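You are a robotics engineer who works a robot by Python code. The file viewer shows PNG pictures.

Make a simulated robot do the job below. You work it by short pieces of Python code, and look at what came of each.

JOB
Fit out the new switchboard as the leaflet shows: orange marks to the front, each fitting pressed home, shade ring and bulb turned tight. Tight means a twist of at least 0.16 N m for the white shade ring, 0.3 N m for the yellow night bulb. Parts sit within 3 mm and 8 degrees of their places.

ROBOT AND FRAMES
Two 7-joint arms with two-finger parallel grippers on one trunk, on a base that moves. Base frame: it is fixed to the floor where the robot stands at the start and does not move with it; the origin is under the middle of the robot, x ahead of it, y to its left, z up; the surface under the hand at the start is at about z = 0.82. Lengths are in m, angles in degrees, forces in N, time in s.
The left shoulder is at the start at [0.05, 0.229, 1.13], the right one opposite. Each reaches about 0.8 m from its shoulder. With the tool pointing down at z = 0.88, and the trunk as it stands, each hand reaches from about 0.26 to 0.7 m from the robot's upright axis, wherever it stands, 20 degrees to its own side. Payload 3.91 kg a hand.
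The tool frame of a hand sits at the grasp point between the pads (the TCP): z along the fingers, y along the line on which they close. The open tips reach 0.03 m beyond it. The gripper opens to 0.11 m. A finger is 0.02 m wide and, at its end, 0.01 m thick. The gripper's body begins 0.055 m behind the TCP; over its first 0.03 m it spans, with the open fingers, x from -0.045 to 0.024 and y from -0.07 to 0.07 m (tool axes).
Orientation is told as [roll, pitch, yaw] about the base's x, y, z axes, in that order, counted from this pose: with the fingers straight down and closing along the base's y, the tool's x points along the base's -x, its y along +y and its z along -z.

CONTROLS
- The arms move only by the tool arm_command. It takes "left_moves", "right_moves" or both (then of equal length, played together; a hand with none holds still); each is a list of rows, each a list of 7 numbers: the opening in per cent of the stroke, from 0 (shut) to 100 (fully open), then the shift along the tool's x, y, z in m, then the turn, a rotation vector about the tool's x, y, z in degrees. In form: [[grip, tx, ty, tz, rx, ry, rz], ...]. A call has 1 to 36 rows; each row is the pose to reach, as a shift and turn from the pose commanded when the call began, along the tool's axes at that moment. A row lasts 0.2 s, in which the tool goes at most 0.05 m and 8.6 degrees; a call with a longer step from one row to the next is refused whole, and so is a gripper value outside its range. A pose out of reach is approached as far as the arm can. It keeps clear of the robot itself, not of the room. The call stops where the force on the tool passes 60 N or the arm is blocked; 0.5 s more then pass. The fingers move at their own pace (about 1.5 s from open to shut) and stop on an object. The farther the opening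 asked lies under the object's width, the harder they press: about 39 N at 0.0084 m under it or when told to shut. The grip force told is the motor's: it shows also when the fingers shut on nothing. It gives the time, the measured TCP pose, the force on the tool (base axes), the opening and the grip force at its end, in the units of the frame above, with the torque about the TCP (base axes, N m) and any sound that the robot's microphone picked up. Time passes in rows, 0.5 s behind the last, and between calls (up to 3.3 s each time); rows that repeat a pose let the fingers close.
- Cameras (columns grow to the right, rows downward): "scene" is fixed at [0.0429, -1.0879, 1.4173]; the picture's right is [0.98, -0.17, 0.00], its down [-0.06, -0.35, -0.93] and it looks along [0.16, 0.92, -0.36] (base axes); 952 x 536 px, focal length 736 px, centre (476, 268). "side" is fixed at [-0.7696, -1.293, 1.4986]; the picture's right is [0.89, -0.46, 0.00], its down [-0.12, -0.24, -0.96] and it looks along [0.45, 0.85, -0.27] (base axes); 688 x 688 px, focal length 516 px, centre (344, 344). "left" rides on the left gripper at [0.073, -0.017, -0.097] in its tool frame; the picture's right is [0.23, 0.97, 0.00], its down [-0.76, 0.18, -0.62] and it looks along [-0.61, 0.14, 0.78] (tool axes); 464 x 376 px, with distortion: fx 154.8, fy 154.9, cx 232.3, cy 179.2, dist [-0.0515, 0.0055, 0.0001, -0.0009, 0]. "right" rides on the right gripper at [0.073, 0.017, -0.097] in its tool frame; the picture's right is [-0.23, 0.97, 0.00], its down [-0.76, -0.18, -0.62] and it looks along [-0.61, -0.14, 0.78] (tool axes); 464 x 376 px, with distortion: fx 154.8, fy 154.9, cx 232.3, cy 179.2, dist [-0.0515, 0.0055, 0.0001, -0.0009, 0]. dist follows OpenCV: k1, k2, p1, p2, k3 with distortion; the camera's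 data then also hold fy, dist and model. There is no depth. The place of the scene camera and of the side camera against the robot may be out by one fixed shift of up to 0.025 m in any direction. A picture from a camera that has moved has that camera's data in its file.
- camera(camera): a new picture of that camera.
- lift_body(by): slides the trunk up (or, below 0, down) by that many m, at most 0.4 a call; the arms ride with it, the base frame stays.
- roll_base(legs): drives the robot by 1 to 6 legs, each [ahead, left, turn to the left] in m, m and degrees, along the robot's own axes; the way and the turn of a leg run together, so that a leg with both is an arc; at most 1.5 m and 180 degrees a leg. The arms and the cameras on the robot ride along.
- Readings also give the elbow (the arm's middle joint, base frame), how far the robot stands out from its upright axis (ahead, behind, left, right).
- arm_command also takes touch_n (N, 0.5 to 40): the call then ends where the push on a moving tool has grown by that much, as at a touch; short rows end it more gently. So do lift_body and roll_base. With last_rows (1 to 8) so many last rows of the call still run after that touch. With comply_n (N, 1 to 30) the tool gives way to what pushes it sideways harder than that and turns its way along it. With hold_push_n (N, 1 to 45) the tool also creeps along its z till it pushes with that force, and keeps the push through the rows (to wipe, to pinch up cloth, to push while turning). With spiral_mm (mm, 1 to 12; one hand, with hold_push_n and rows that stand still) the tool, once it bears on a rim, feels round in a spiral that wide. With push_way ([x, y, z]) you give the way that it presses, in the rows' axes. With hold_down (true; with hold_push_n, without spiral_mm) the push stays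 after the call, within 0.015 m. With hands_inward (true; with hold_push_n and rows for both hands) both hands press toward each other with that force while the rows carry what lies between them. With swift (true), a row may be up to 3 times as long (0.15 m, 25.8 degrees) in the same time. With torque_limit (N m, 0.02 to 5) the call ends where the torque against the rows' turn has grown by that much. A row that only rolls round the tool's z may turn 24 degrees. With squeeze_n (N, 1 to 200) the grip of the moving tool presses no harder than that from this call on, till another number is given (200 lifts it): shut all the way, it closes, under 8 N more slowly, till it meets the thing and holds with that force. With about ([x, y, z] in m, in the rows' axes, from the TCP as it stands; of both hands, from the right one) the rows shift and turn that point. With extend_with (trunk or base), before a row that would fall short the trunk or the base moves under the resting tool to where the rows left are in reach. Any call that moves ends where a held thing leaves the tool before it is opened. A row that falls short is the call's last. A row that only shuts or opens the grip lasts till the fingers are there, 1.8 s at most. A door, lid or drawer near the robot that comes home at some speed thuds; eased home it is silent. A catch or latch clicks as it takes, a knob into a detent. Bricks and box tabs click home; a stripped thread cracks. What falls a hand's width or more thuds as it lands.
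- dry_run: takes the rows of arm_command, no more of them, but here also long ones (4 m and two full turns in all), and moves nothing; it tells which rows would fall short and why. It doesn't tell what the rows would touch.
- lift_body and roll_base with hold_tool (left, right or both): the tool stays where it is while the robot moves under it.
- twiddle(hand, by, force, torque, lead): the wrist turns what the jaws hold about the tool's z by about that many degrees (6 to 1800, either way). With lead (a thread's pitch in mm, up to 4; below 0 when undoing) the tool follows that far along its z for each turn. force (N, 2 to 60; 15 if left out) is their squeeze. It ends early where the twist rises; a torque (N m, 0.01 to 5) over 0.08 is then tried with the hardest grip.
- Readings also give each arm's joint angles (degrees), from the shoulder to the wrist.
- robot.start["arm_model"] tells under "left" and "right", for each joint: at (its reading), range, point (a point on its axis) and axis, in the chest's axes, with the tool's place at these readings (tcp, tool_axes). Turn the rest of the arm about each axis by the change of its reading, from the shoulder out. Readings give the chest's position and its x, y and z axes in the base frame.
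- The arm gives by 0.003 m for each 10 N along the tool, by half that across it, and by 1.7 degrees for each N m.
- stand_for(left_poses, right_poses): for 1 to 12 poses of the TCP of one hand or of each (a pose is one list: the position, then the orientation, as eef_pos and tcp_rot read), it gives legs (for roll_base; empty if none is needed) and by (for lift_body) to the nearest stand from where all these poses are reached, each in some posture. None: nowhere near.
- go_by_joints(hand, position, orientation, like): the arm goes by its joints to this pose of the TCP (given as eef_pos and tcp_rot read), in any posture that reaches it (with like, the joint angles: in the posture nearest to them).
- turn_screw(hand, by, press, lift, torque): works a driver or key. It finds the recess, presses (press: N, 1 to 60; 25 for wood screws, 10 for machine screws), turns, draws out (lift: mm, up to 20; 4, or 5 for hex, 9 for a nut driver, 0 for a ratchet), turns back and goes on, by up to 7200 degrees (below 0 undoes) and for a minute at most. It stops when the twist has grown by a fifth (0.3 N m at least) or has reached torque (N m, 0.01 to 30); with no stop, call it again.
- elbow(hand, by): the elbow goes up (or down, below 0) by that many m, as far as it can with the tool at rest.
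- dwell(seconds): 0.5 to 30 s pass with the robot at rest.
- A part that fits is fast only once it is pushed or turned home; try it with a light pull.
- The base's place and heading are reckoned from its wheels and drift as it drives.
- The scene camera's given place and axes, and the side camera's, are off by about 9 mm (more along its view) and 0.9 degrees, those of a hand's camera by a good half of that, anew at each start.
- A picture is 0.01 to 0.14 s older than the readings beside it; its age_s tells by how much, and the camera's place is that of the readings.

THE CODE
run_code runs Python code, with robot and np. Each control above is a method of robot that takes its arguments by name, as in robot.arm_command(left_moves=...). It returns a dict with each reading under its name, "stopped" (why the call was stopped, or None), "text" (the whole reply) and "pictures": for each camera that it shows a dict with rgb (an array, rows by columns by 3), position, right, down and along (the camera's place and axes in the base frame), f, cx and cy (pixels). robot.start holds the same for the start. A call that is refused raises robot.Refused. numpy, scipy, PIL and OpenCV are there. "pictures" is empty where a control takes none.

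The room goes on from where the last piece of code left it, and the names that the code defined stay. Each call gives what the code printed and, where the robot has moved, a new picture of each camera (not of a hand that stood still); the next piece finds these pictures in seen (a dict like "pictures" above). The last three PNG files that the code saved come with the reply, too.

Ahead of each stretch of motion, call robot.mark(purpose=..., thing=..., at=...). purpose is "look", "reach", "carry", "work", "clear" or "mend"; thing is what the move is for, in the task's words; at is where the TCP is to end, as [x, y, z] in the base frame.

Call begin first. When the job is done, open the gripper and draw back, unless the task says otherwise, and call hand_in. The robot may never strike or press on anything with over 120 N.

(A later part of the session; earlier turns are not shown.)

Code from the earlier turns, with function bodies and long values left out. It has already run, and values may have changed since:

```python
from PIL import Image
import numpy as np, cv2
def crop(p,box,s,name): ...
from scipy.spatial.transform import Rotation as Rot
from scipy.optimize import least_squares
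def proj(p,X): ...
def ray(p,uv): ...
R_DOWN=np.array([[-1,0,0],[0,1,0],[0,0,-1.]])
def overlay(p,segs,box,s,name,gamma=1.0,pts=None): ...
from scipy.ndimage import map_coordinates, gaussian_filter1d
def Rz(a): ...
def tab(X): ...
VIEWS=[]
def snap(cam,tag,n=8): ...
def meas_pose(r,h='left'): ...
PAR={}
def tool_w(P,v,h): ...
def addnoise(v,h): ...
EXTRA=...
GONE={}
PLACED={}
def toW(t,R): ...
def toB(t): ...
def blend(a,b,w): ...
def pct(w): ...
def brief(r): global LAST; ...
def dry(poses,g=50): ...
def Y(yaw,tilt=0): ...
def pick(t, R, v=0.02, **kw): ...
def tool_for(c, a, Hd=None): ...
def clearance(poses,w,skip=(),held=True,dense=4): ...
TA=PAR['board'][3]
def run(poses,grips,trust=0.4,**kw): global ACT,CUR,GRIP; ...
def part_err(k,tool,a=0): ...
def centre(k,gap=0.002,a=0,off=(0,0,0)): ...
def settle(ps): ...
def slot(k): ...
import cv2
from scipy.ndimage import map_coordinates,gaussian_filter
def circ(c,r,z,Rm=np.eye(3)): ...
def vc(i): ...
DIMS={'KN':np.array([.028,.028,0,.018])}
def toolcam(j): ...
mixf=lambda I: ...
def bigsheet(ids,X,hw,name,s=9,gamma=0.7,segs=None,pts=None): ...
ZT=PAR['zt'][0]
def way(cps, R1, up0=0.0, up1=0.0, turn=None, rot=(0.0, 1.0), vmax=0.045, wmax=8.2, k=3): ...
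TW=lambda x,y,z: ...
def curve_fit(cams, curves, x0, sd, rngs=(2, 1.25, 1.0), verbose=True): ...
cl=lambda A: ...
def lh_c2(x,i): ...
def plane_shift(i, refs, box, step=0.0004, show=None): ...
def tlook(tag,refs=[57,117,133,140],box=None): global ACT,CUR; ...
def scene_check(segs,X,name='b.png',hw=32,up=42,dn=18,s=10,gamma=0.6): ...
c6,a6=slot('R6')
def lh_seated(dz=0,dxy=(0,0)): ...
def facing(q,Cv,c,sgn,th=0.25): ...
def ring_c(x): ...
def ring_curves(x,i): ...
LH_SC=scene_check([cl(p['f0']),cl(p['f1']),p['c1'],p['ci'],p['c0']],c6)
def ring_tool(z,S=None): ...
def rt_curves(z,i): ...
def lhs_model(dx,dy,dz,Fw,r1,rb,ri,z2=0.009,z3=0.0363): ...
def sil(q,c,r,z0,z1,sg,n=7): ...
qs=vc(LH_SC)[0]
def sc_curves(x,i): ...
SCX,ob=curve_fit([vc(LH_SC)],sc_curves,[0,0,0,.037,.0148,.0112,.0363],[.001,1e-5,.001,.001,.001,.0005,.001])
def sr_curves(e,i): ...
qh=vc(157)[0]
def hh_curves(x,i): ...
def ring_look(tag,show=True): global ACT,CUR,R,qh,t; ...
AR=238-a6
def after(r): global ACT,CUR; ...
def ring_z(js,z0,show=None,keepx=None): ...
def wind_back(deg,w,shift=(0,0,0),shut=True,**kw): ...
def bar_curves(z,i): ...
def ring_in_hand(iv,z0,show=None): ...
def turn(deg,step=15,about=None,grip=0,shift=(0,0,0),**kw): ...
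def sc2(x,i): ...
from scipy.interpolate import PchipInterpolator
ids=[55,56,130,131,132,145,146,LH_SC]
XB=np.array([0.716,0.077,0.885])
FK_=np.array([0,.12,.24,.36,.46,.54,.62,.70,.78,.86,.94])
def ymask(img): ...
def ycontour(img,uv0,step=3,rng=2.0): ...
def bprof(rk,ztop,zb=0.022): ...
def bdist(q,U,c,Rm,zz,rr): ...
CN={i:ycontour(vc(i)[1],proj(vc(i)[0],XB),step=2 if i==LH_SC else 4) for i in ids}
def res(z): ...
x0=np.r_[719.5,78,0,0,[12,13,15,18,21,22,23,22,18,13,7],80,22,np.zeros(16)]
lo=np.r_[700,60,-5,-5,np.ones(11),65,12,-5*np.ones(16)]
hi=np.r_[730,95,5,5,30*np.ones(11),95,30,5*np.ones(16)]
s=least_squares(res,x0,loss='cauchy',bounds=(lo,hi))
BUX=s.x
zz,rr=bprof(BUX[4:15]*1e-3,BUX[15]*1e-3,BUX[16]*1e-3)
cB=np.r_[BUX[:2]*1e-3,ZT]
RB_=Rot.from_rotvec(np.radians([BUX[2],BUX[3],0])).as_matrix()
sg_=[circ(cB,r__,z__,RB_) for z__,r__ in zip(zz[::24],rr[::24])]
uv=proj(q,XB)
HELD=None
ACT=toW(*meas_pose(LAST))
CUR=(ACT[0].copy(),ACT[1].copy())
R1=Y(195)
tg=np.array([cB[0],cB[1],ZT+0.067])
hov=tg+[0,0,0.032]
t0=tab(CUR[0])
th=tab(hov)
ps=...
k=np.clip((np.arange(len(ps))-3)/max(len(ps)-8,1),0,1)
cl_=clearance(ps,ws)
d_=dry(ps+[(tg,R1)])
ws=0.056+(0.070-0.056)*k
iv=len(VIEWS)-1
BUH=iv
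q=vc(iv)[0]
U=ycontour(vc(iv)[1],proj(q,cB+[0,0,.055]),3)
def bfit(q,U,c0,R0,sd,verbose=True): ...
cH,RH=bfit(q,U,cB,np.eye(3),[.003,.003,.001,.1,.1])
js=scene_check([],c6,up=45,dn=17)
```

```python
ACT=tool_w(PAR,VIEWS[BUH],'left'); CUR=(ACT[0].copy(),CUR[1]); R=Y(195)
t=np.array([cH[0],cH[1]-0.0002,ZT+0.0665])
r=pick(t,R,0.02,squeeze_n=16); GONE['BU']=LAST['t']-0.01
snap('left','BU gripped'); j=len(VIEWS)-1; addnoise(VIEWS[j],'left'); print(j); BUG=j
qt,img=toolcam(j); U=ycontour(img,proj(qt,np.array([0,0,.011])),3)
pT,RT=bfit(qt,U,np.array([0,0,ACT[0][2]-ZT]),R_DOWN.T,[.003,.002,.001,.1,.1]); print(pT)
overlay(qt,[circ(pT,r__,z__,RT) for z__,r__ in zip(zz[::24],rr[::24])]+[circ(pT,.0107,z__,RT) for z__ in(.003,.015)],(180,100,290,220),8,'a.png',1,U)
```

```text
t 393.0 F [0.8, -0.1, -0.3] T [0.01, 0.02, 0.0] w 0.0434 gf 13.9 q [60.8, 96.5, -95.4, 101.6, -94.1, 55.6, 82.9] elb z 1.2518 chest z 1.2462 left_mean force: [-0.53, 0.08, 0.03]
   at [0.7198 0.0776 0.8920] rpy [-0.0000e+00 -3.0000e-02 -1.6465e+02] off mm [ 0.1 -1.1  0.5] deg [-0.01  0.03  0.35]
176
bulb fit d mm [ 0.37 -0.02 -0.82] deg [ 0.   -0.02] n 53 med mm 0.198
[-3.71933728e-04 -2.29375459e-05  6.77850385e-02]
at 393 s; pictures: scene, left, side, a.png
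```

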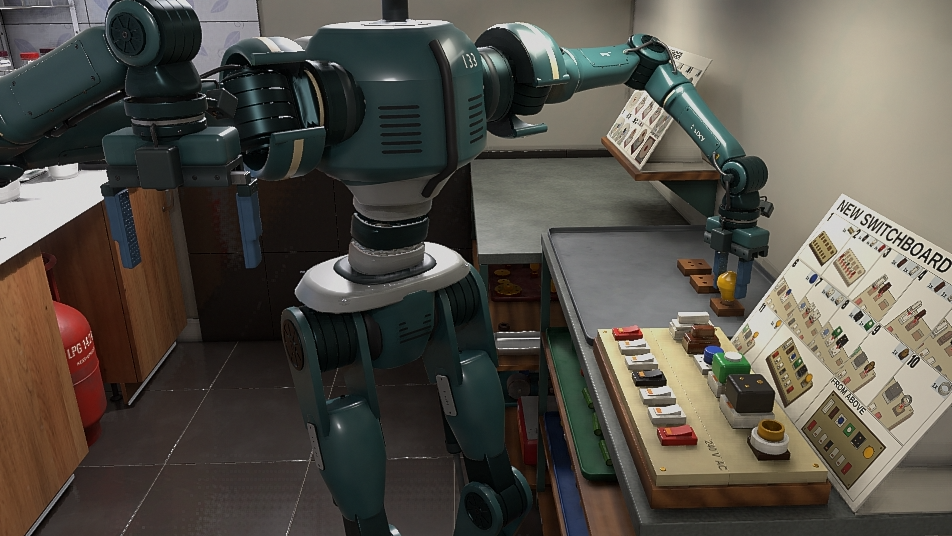

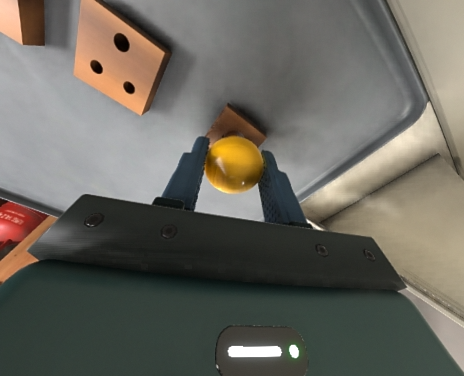

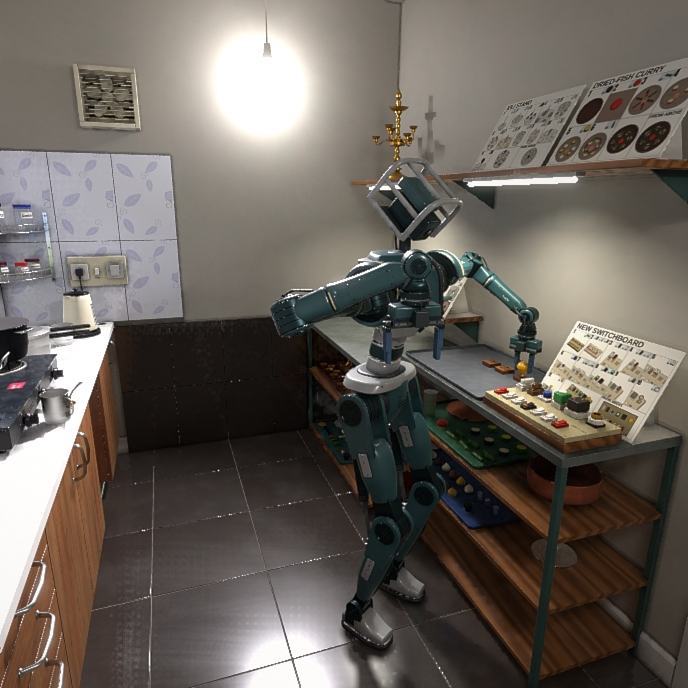

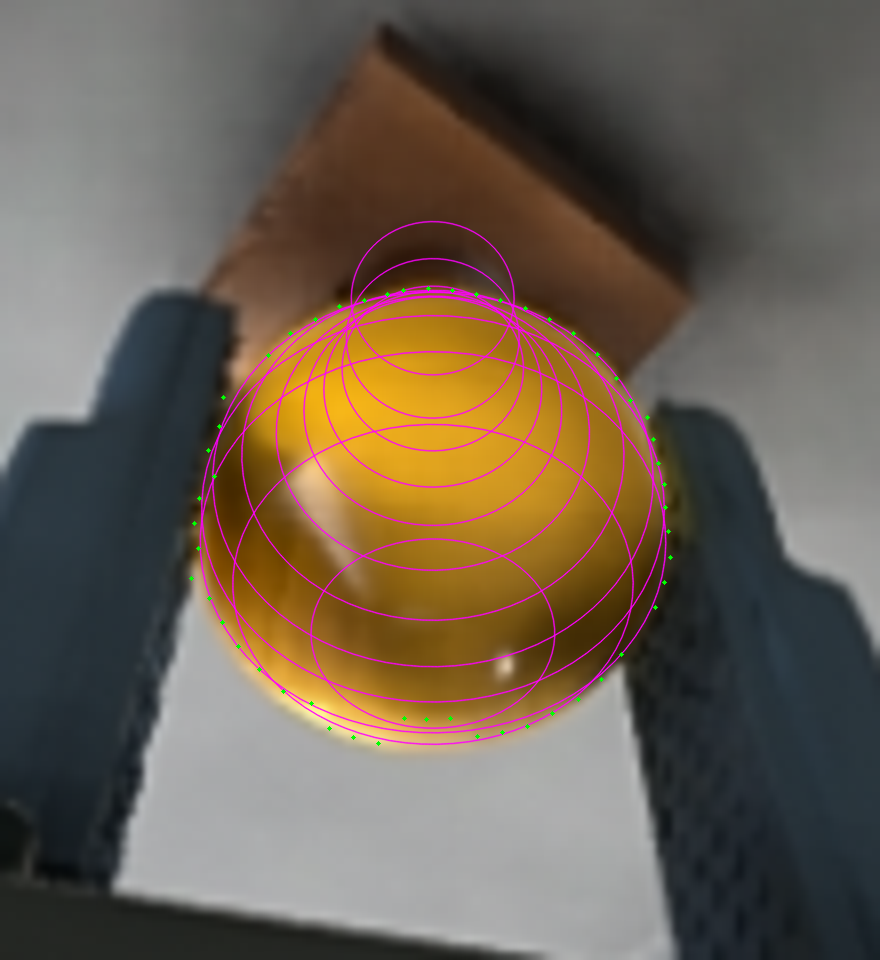

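```python
HELD=dict(name='BU',p=np.array([-0.0004,-0.0002,0.0672]),R=R_DOWN.T.copy(),dims=np.array([0.024,0.024,0.0,0.079]))
ACT=toW(*meas_pose(LAST)); CUR=(blend(CUR,ACT,0.6)[0],CUR[1])
c,a0=slot('LHt'); t1,R1=tool_for(c+[0,0,0.010],238); tt=tab(t1); t0=tab(CUR[0])
ps=way([TW(t0[0]-.002,t0[1]-.001,1.0),TW(.63,.11,1.02),TW(.585,-.1,1.025),TW(tt[0],tt[1]+.03,1.03),TW(tt[0],tt[1],1.015),t1],R1,up0=0.04,up1=0.015,turn=43)
cl_=clearance(ps,0.044); print(len(ps),cl_); d_=dry(ps+[(t1-[0,0,0.035],R1)]+[(t1-[0,0,0.035],Y(238-k*100)) for k in(1,2,3)],0); print(d_); print(np.round([tab(p[0]) for p in ps],3).tolist())
if min(v[0] for v in cl_.values())>6 and 'every row' in d_:
    robot.mark(purpose='carry',thing='yellow night bulb',at=toB(t1-[0,0,0.025])); r=run(settle(ps),0)
    snap('left','bulb hover'); iv=len(VIEWS)-1; addnoise(VIEWS[iv],'left'); print(iv); part_err('LHt',ACT,238-a0)
    p=lhs_model(0,0,0,SCX[3],.0142,SCX[4],.0112); t,R=ACT; cW=t+R@HELD['p']; RW=R@HELD['R']
    segs=[cl(p['f0']),p['c1'],p['ci'],circ(cW,.0107,.003,RW)]
    A=overlay(vc(iv)[0],segs,(200,95,268,175),9,None,0.8); B_=overlay(vc(iv)[0],[],(200,95,268,175),9,None,0.8); Image.fromarray(np.hstack([B_,A])).save('a.png')
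    js=scene_check([p['c1'],p['ci']]+[circ(cW,.0107,z__,RW) for z__ in(0,.023)]+[circ(cW,.0225,.055,RW)],c6,up=88,dn=0,hw=35,s=9)
```

```text
17 {'R6': (10.3, 16), 'R5': (31.7, 16), 'R4': (39.0, 10), 'board': (46.3, 16), 'R1': (51.0, 6)}
left hand would fall short: row 21 (row 21: joint 5, 7 at its end (1 is at the shoulder); short by 0.002 m and 23.0 degrees; another posture of the arm reaches the last pose; with extend_with the robot looks for a place from which the rows are in reach)
[[0.702, 0.179, 0.904], [0.702, 0.179, 0.934], [0.695, 0.172, 0.973], [0.673, 0.147, 1.002], [0.649, 0.11, 1.013], [0.63, 0.07, 1.018], [0.616, 0.027, 1.021], [0.605, -0.016, 1.023], [0.596, -0.06, 1.024], [0.59, -0.105, 1.025], [0.585, -0.15, 1.026], [0.581, -0.195, 1.027], [0.579, -0.239, 1.027], [0.578, -0.281, 1.023], [0.577, -0.311, 1.008], [0.577, -0.314, 0.989], [0.577, -0.314, 0.98]]
at 393 s; pictures: scene, side
```

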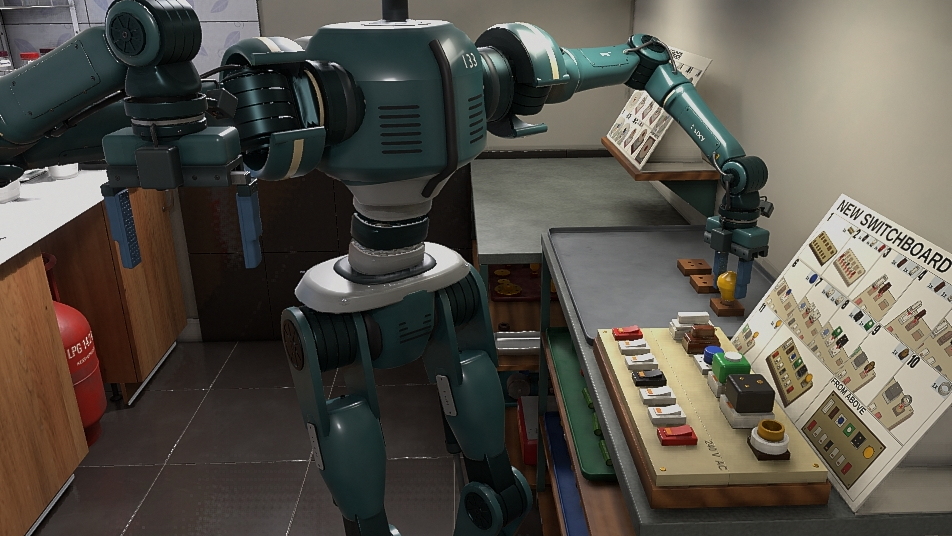

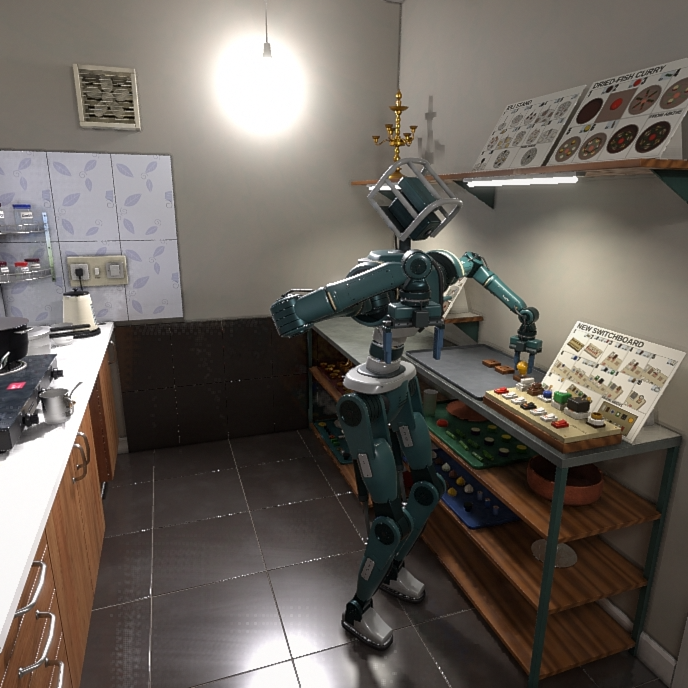

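```python
low=t1-[0,0,0.030]
for y0 in(238,255,275,295):
    t1_,R1_=tool_for(c+[0,0,0.010],y0)
    ps=way([TW(t0[0]-.002,t0[1]-.001,1.0),TW(.63,.11,1.02),TW(.585,-.1,1.025),TW(tt[0],tt[1]+.03,1.03),TW(tt[0],tt[1],1.015),t1_],R1_,up0=0.04,up1=0.015,turn=y0-195)
    print(y0,dry(ps+[(low,R1_)],0)[:150],'|',dry(ps+[(low,R1_)]+[(low,Y(y0-k*20)) for k in range(1,17)],0)[:260])
```

```text
238 every row is in reach | left hand would fall short: row 30, 31, 32, 33, 34 (row 30: joint 5, 7 at its end (1 is at the shoulder); short by 0.002 m and 83.0 degrees; another posture of the arm reaches the last pose; with extend_with the robot looks for a place from which the rows are 
255 every row is in reach | left hand would fall short: row 30, 31, 32, 33, 34 (row 30: joint 5, 7 at its end (1 is at the shoulder); short by 0.001 m and 100.0 degrees; another posture of the arm reaches the last pose; with extend_with the robot looks for a place from which the rows are
275 left hand would fall short: row 11, 12, 13, 14, 15, 16, 17 (row 11: joint 6, 7 at its end (1 is at the shoulder); short by 0.006 m and 1.0 degrees; an | left hand would fall short: row 11, 12, 13, 14, 15, 16, 17, 31, 32, 33, 34 (row 11: joint 6, 7 at its end (1 is at the shoulder); short by 0.006 m and 1.0 degrees; another posture of the arm reaches the last pose; with extend_with the robot looks for a place f
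295 left hand would fall short: row 11, 12, 13, 14, 15, 16, 17, 18, 19 (row 11: joint 2, 7 at its end (1 is at the shoulder); short by 0.021 m and 4.0 deg | left hand would fall short: row 11, 12, 13, 14, 15, 16, 17, 18, 19, 20, 21, 22, 23, 24, 25, 26, 27, 28, 29, 30, 31, 32, 33, 34, 35 (row 11: joint 2, 7 at its end (1 is at the shoulder); short by 0.021 m and 4.0 degrees; another posture of the arm reaches the l
at 393 s; pictures: scene, side
```

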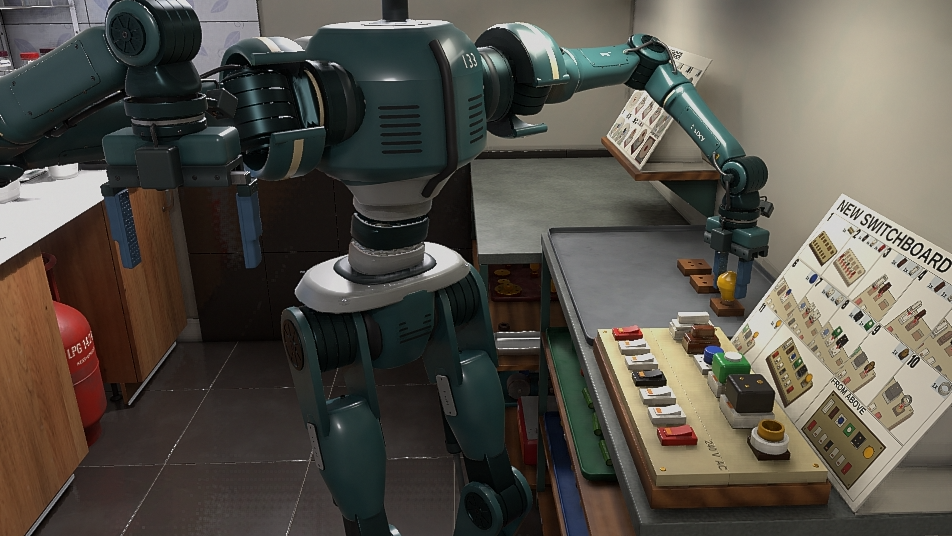

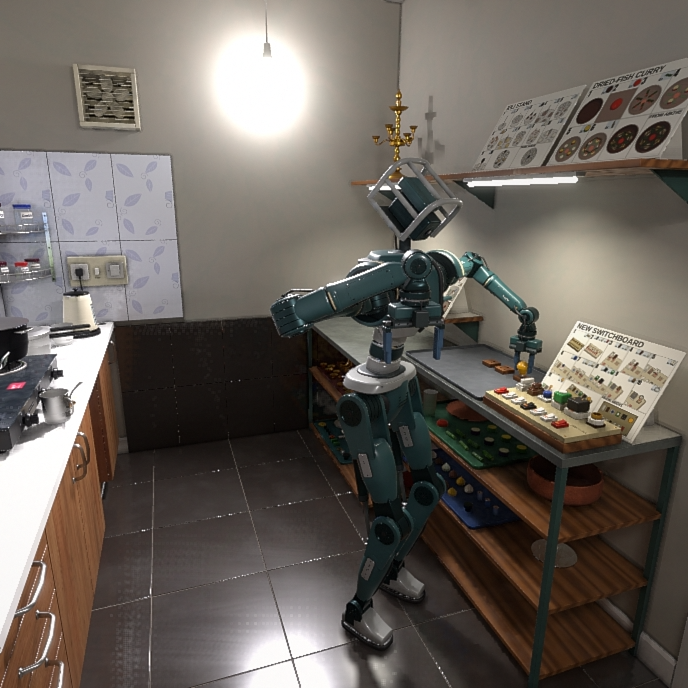

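```python
t1,R1=tool_for(c+[0,0,0.010],238)
ps=way([TW(t0[0]-.002,t0[1]-.001,1.0),TW(.63,.11,1.02),TW(.585,-.1,1.025),TW(tt[0],tt[1]+.03,1.03),TW(tt[0],tt[1],1.015),t1],R1,up0=0.04,up1=0.015,turn=43)
robot.mark(purpose='carry',thing='yellow night bulb',at=toB(t1-[0,0,0.025])); r=run(settle(ps),0)
snap('left','bulb hover'); iv=len(VIEWS)-1; addnoise(VIEWS[iv],'left'); print(iv); part_err('LHt',ACT,238-a0)
p=lhs_model(0,0,0,SCX[3],.0142,SCX[4],.0112); t,R=ACT; cW=t+R@HELD['p']; RW=R@HELD['R']
segs=[cl(p['f0']),p['c1'],p['ci'],circ(cW,.0107,.003,RW)]
A=overlay(vc(iv)[0],segs,(200,95,268,175),9,None,0.8); B_=overlay(vc(iv)[0],[],(200,95,268,175),9,None,0.8); Image.fromarray(np.hstack([B_,A])).save('a.png')
js=scene_check([p['c1'],p['ci']]+[circ(cW,.0107,z__,RW) for z__ in(0,.023)]+[circ(cW,.0225,.055,RW)],c6,up=98,dn=0,hw=35,s=9); print(js)
```

```text
t 396.9 F [-1.1, 0.0, -0.4] T [-0.01, -0.01, -0.02] w 0.0434 gf 13.9 q [79.0, 16.4, -82.9, 52.3, -100.4, 86.8, 155.0] elb z 1.1897 chest z 1.2484
   at [0.5267 -0.3904 0.9815] rpy [-5.0000e-01 -6.0000e-02 -1.2201e+02] off mm [-0.2  1.4  1.1] deg [ 0.22  0.45 -0.01]
177
   part vs LHt mm [-0.96  1.58 11.13] deg [-0.5  -0.06 -0.01]
178
at 397 s; pictures: scene, left, side, a.png, b.png
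```

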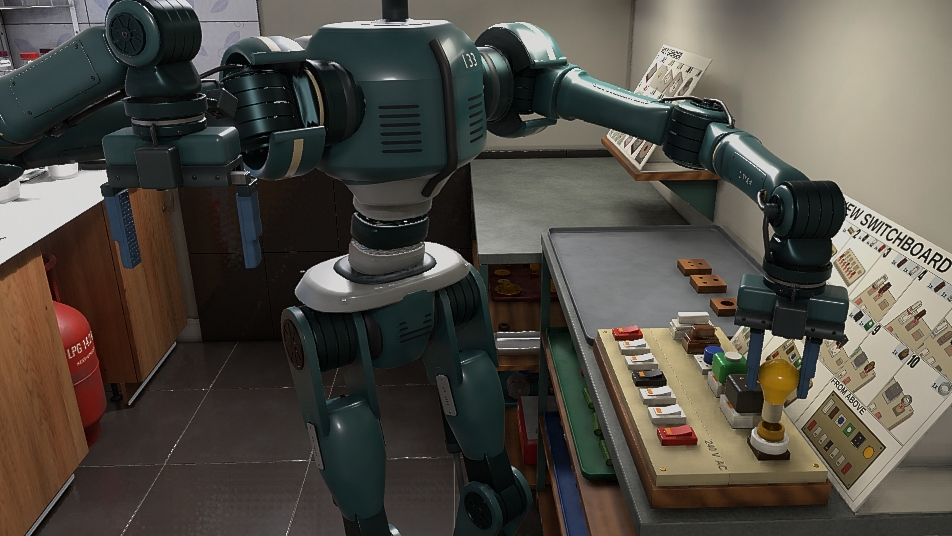

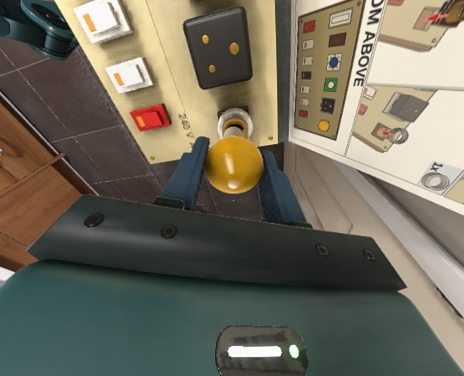

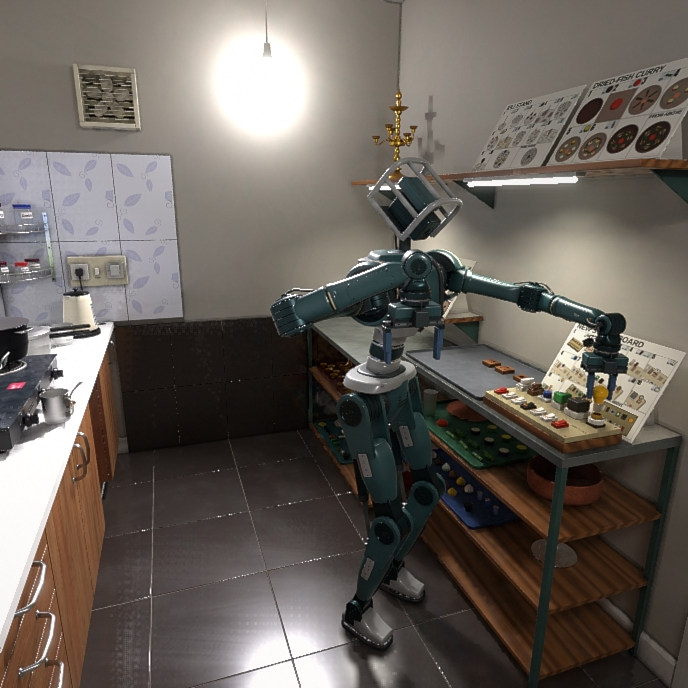

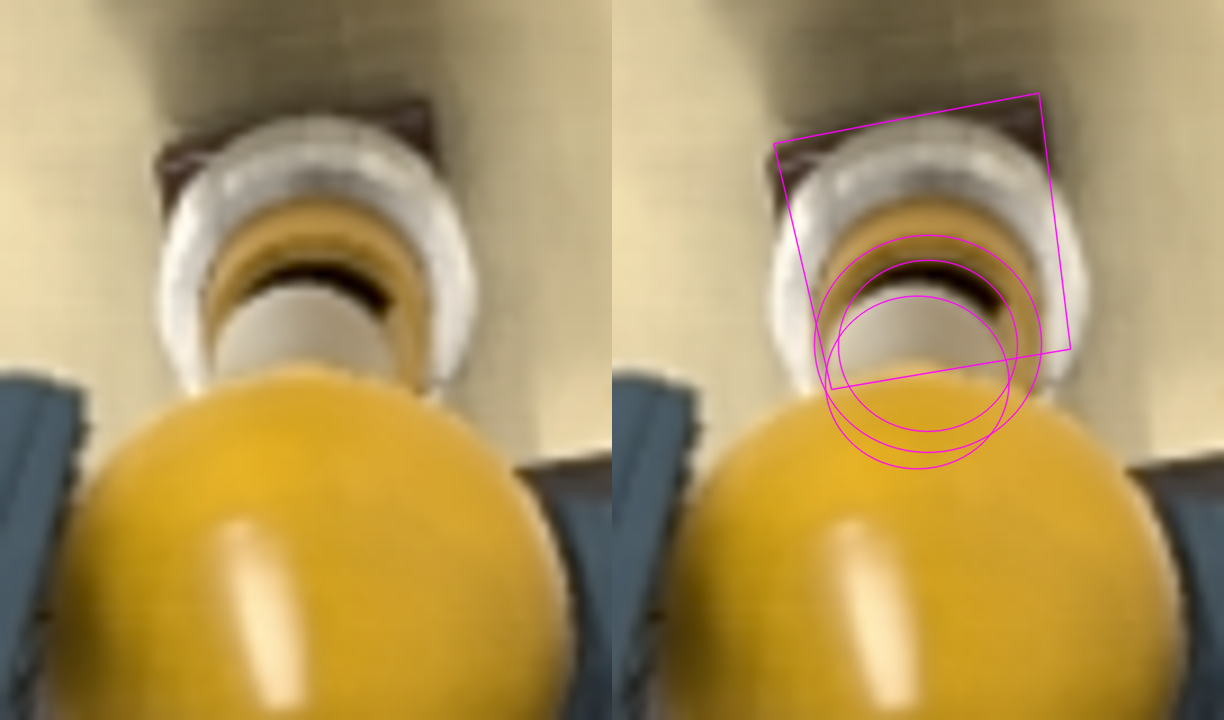

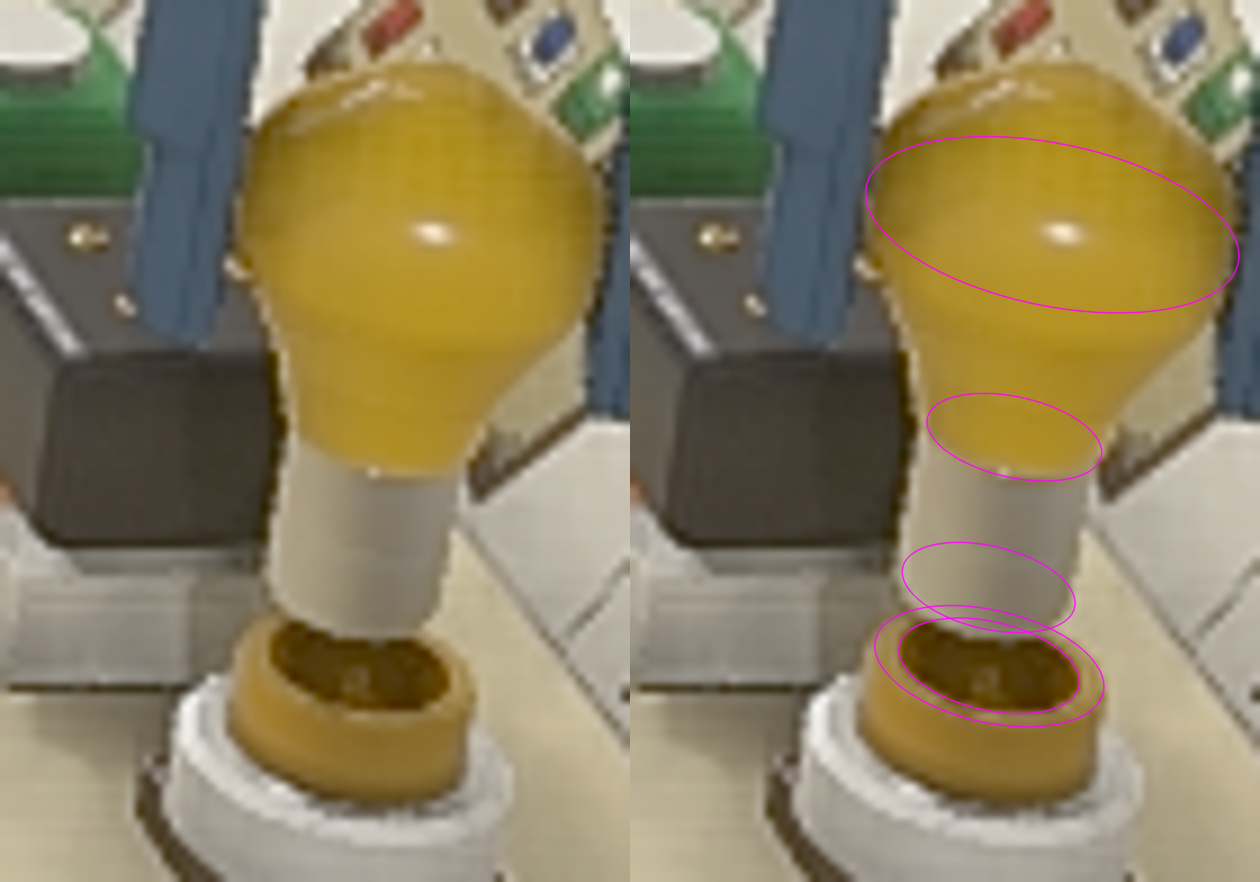

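```python
def bulb_look(iv,js,x0=None,show='a.png'):
    global qh
    k='nl%.2f'%VIEWS[iv]['read']['t']; PAR[k][:3]=Rz(TA)@[0,-0.0006,-0.0015]; qh=vc(iv)[0]
    def hc(x,i):
        c=c6+Rz(TA)@x; o0=circ(c,.0209,.0095)[::2]; oc=circ(c,.0209,.0211)[::2]; ci=circ(c,.0112,.0363)[::2]
        return [(o0,dict(keep=facing(qh,o0,c,1,0.55))),(oc,dict(keep=(lambda k,p,a=facing(qh,oc,c,1,-0.35),b=facing(qh,oc,c,1,0.2):a(k,p) and not b(k,p)))),(ci,dict(keep=facing(qh,ci,c,1,0.7),feat=lambda a:a[...,0],sign=SG2,mn=25))]
    P_=proj(qh,circ(c6,.0112,.0363)[::2]); Tn=np.gradient(P_,axis=0); SG2=int(np.sign(np.array([Tn[3,1],-Tn[3,0]])@(P_[3]-P_.mean(0))))
    xh,ob1=curve_fit([vc(iv)],hc,[0,0,0],[.002,.002,1e-6]); PAR[k][:3]-=Rz(TA)@xh; qh=vc(iv)[0]; t,R=tool_w(PAR,VIEWS[iv],'left')
    # globe centre from both cameras, cap's lower edge from both
    so=Rz(TA)@[SCX[0],0,0.00016]; top=c6+[0,0,.0363]; c0=Rz(TA).T@(t+R@HELD['p']-top)
    def cc(x,i):
        c=top+Rz(TA)@x[:3]+(so if i else 0); q=qs if i else qh; b=circ(c,x[3],0)[::2]; out=[(b,dict(keep=facing(q,b,c,1,0.75 if i==0 else 0.5),feat=lambda a:a[...,2],mn=12))]
        if i: out+=[(sil(qs,c,x[3],.006,.020,sg),dict(mn=12)) for sg in(1,-1)]
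        return out
    x,ob=curve_fit([vc(iv),vc(js)],cc,np.r_[c0,.0107],[.002,.002,.002,.0003])
    X=top+Rz(TA)@x[:3]; print('  cap vs bore mm',np.round(x[:3]*1000,2),'cap in tool',np.round(R.T@(X-t)*1000,2),'tool noise',np.round(Rz(TA).T@PAR[k][:3]*1000,2))
    A=overlay(qh,[a[0] for a in hc(np.zeros(3),0)+cc(x,0)],(205,100,263,160),11,None,0.8,ob1[0]+ob[0]); uv=proj(qs,top); bx=(int(uv[0])-27,int(uv[1])-42,int(uv[0])+31,int(uv[1])+18)
    B_=overlay(vc(js)[0],[a[0] for a in cc(x,1)]+[circ(top+so,.0112,0)],bx,11,None,0.8,ob[1]); Image.fromarray(np.hstack([A,B_])).save(show)
    return x,(t,R),X
x,tl,X=bulb_look(177,178)
qt,img=toolcam(177); U=ycontour(img,proj(qt,np.array([0,0,.011])),3); pT2,RT2=bfit(qt,U,np.array([0,0,.0672]),R_DOWN.T,[.003,.002,.0005,.1,.1]); print(pT2)
```

```text
fit [3e-05, -0.00016, -0.0] n [[11, 7, 9]] med 0.09
fit [-0.00157, 0.00131, 0.00997, 0.01092] n [[9], [12, 7, 7]] med 0.14
  cap vs bore mm [-1.57  1.31  9.97] cap in tool [-0.48 -0.79 66.86] tool noise [-0.03 -0.44 -1.5 ]
bulb fit d mm [ 0.29 -0.07  0.2 ] deg [-0. -0.] n 57 med mm 0.247
[-2.86263945e-04 -6.67959593e-05  6.69974793e-02]
at 397 s; pictures: a.png
```

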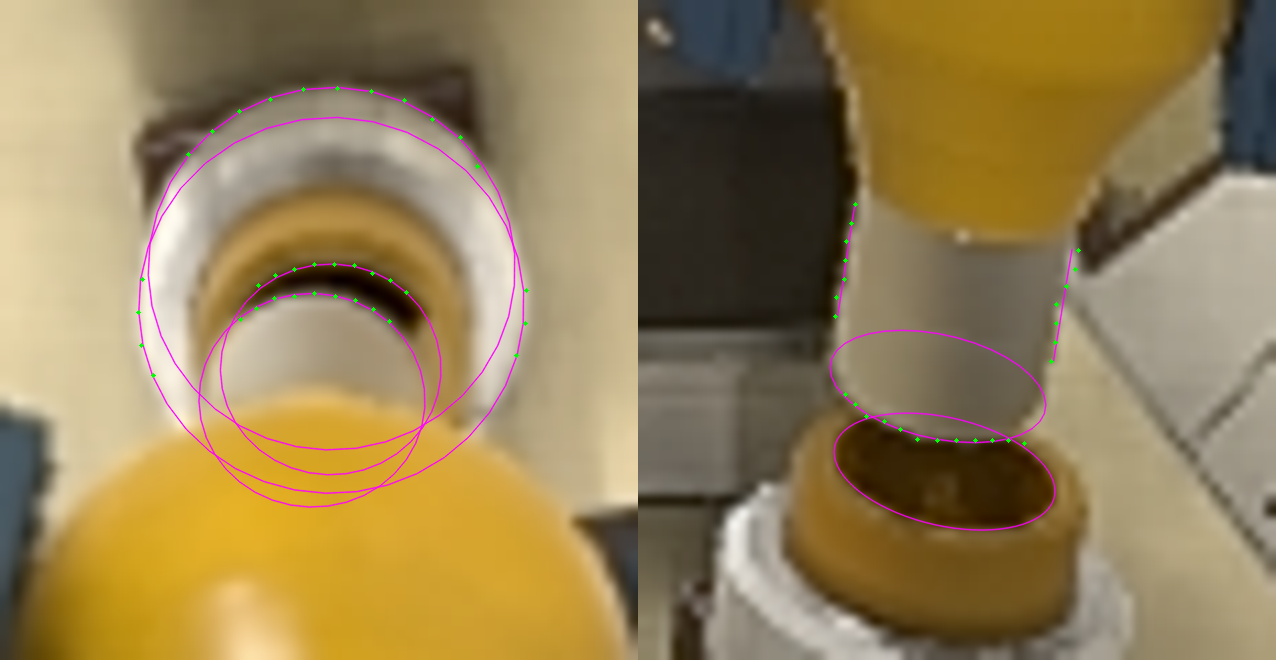

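```python
HELD['p']=np.array([-0.00048,-0.00075,0.0669]); ax_=np.array([-0.00029,-0.00015,0.012])-HELD['p']; ax_/=np.linalg.norm(ax_)
HELD['R']=Rot.from_rotvec(np.cross([0,0,-1],ax_)).as_matrix()@R_DOWN.T
ACT=tl; CUR=(ACT[0].copy(),ACT[1].copy()); part_err('LHt',ACT,AR)
centre('LHt',0.0028,a=AR,off=(0,0,0))
snap('left','bulb centred'); iv=len(VIEWS)-1; addnoise(VIEWS[iv],'left'); snap('scene','bulb centred')
x,tl,X=bulb_look(iv,iv+1); ACT=tl; CUR=(ACT[0].copy(),CUR[1]); part_err('LHt',ACT,AR)
```

```text
part vs LHt mm [-1.53  1.29  9.93] deg [-1.12 -0.26 -0.01]
t 397.8 F [0.2, -0.1, -0.3] T [-0.01, 0.03, 0.0] w 0.0434 gf 14.0 q [78.6, 16.5, -83.6, 53.3, -101.6, 85.5, 156.0] elb z 1.1894 chest z 1.2484
   at [0.5261 -0.3915 0.9745] rpy [ 1.0800e+00  7.0000e-02 -1.2206e+02] off mm [-0.6  0.3  1.7] deg [-0.35 -0.31 -0.06]
fit [0.00036, -1e-05, -0.0] n [[12, 6, 9]] med 0.1
fit [-0.0009, -0.0003, 0.00392, 0.01077] n [[8], [12, 7, 7]] med 0.14
  cap vs bore mm [-0.9  -0.3   3.92] cap in tool [-0.25 -1.16 65.95] tool noise [-0.36 -0.59 -1.5 ]
   part vs LHt mm [-0.6  -0.68  2.98] deg [ 0.45 -0.13 -0.06]
at 398 s; pictures: scene, left, side, a.png
```

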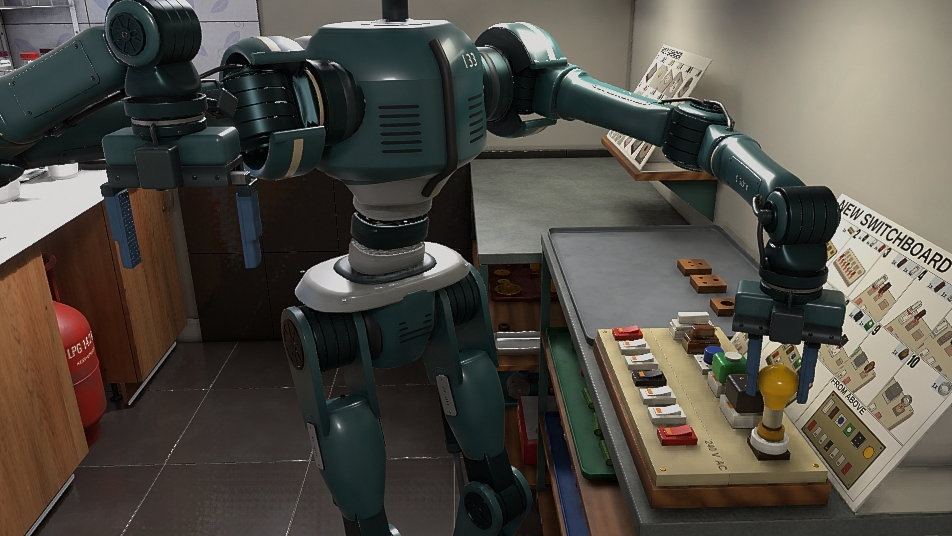

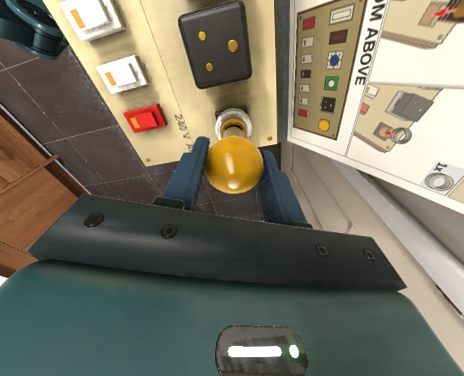

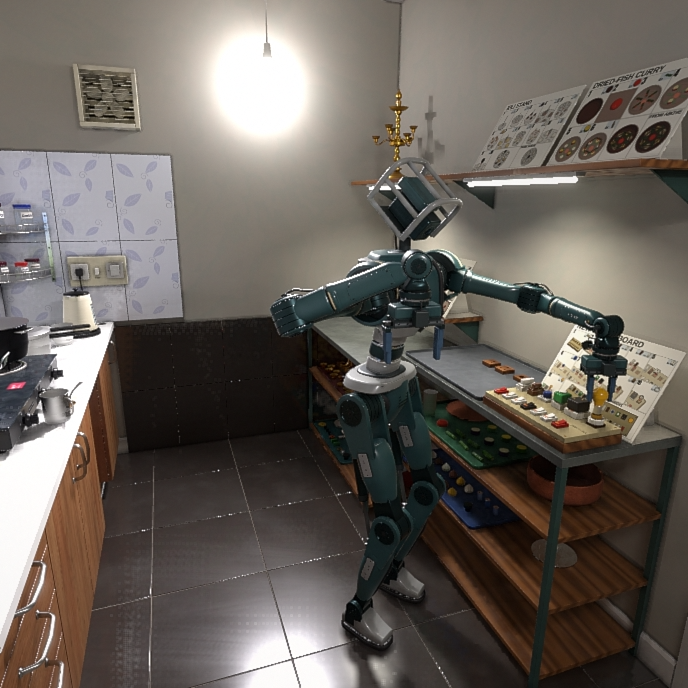

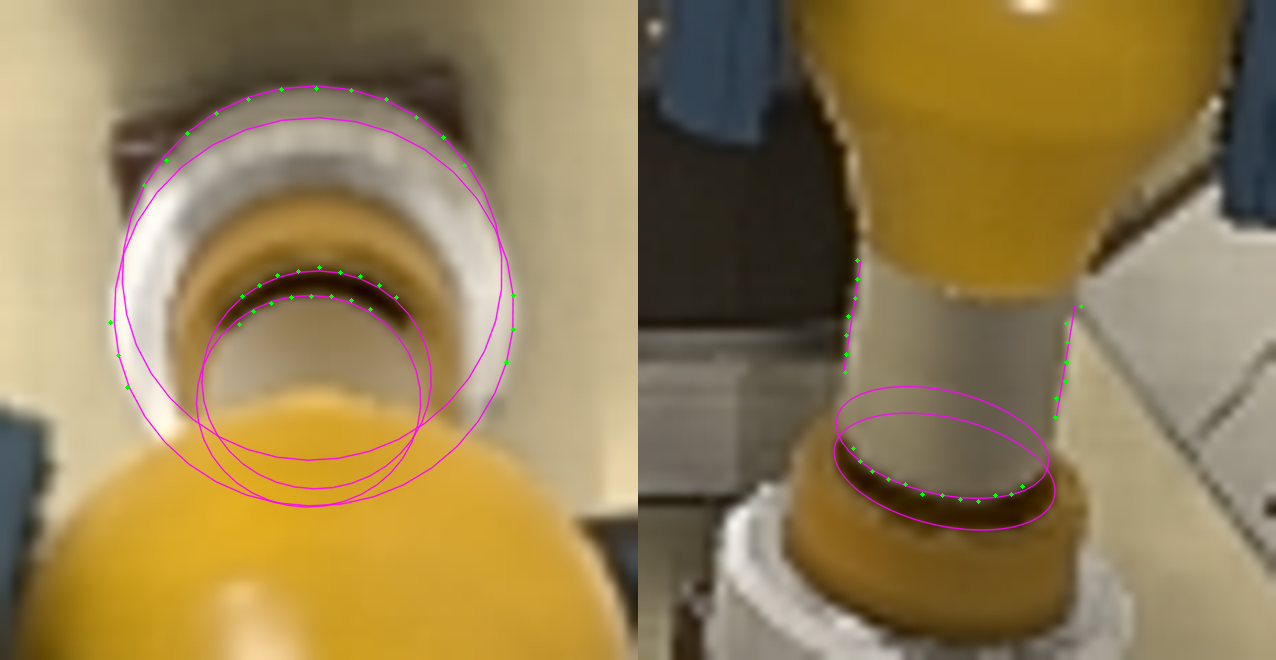

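```python
zs=toW(*meas_pose(LAST))[0][2]
robot.mark(purpose='carry',thing='yellow night bulb',at=toB(CUR[0]-[0,0,0.018]))
p=(CUR[0]+Rz(TA)@[0.0006,0.0008,0],CUR[1]); r=run([p]*13,0,hold_push_n=4)
print('sank',(ACT[0][2]-zs)*1000)
js=scene_check([circ(c6,.0112,.0365)],c6,up=88,dn=5,hw=35,s=9); snap('left','bulb in'); iv=len(VIEWS)-1; addnoise(VIEWS[iv],'left'); crop(VIEWS[iv]['p'],(190,100,280,200),8,'a.png')
```

```text
t 400.8 F [0.6, 0.8, -0.3] T [-0.01, -0.05, -0.01] w 0.0434 gf 13.4 q [76.7, 15.8, -84.1, 51.5, -102.3, 83.3, 155.1] elb z 1.1787 chest z 1.2484 left_mean force: [0.18, -0.02, -0.38]
   at [0.5279 -0.3917 0.9532] rpy [ 1.06e+00  4.00e-02 -1.22e+02] off mm [  1.5  -0.3 -19.8] deg [-0.31 -0.24  0.  ]
sank -21.28257002986689
at 401 s; pictures: scene, left, side, b.png, a.png
```

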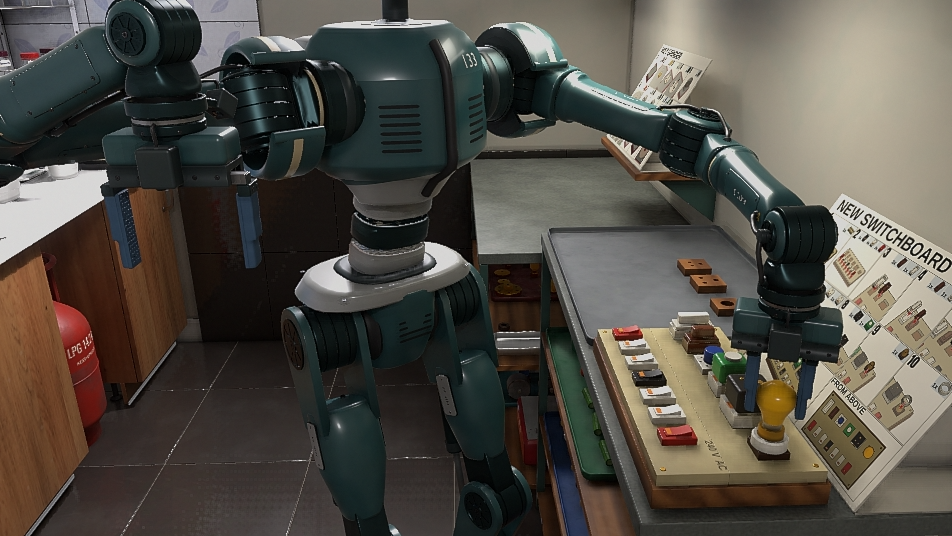

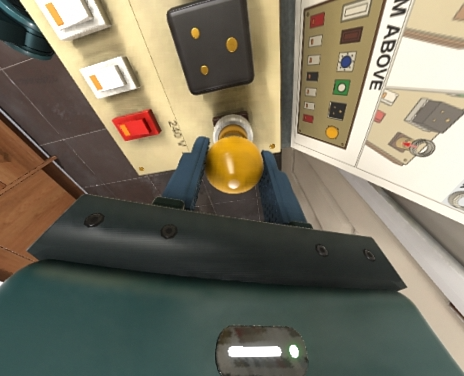

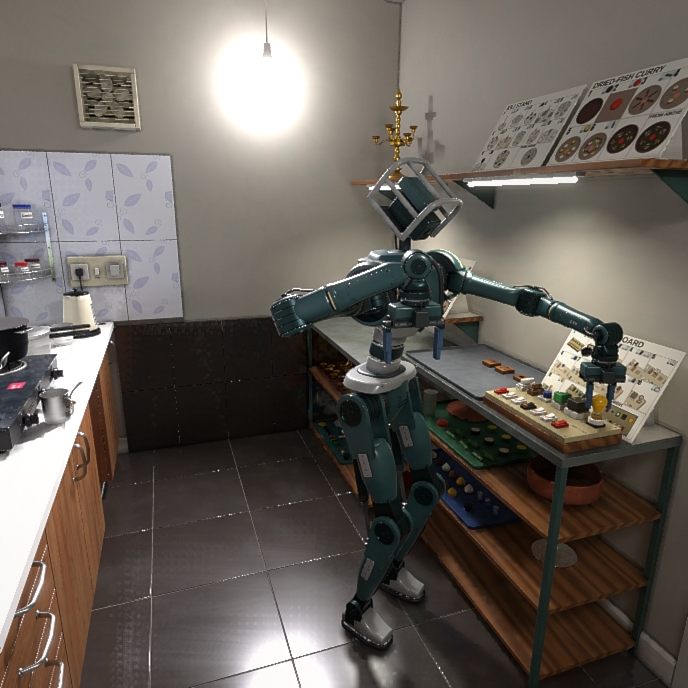

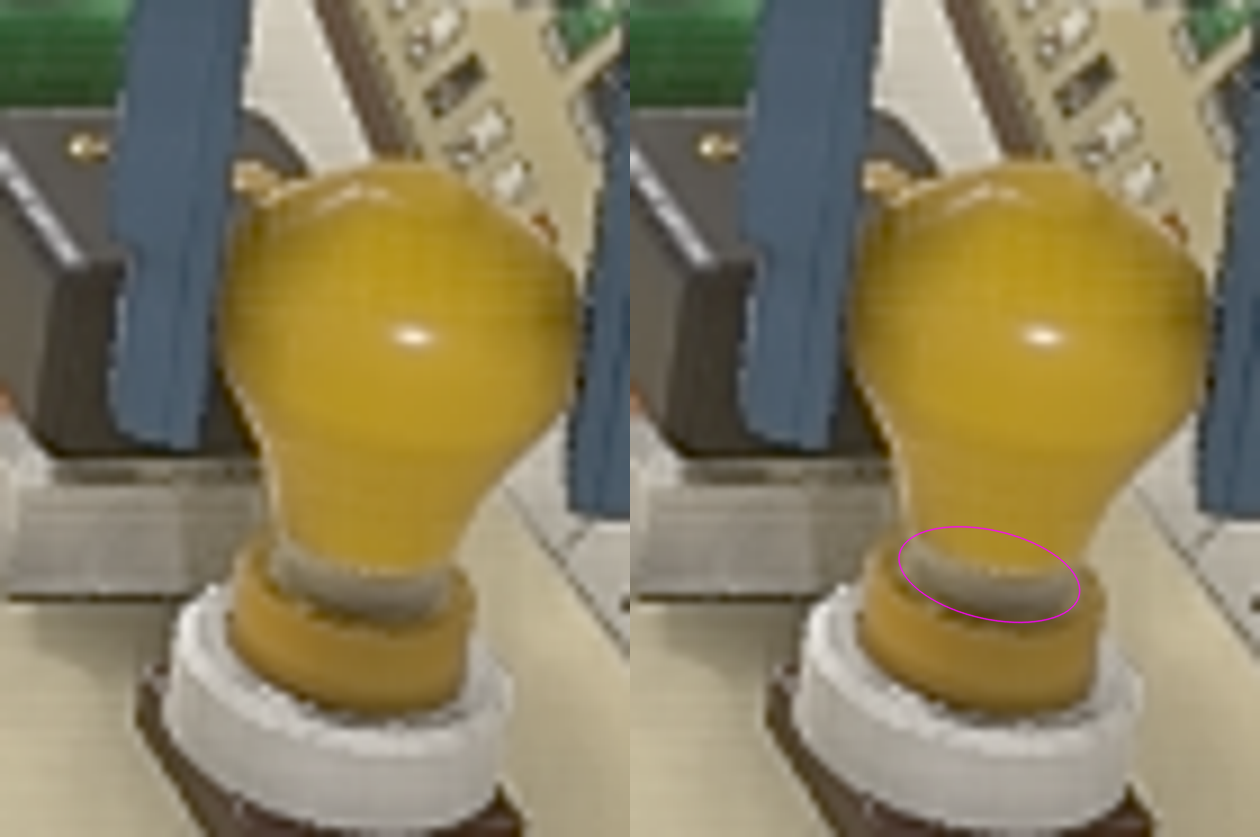

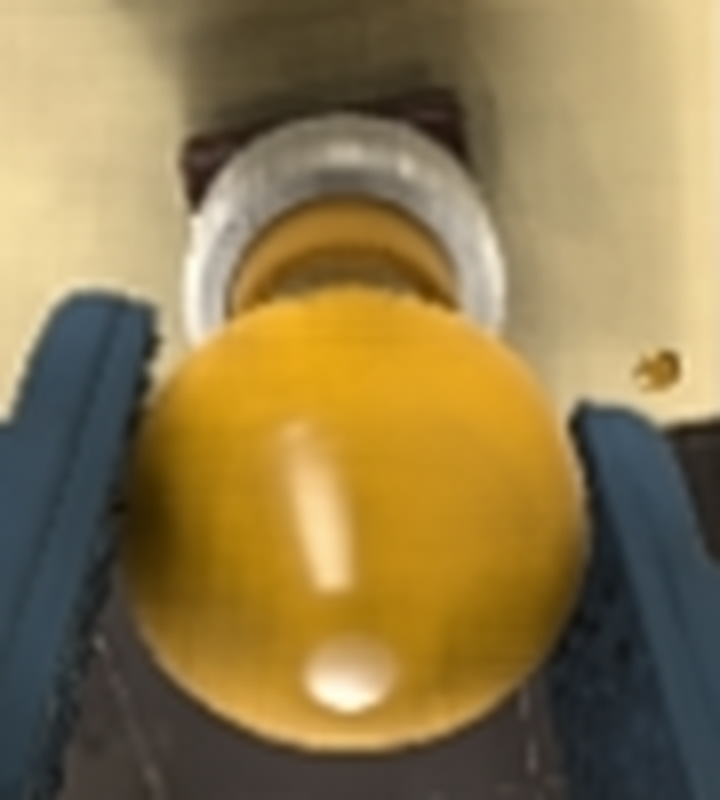

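```python
rows=[[0,0,0,0,-0.45,0,0]]+[[0,0,0,0,-0.9,0,0]]*5
r=robot.arm_command(left_moves=rows,about=[0,0,0.012],hold_push_n=4); after(r)
print('sank',(ACT[0][2]-zs)*1000)
js=scene_check([circ(c6,.0112,.0365)],c6,up=88,dn=5,hw=35,s=9); print(js)
```

```text
t 402.2 F [-2.3, -0.1, 2.9] T [0.09, 0.15, 0.0] w 0.0434 gf 14.0 q [76.3, 15.4, -84.5, 50.9, -102.8, 82.7, 155.1] elb z 1.1782 chest z 1.2485 left_mean force: [-2.13, 1.08, 1.83]
   at [0.5267 -0.3916 0.9482] rpy [   1.48    0.25 -122.01] ["left joints allow a turn about the tool's z of: [320.0, -20.0]"]
sank -26.299972066616274
183
at 402 s; pictures: scene, left, side, b.png
```

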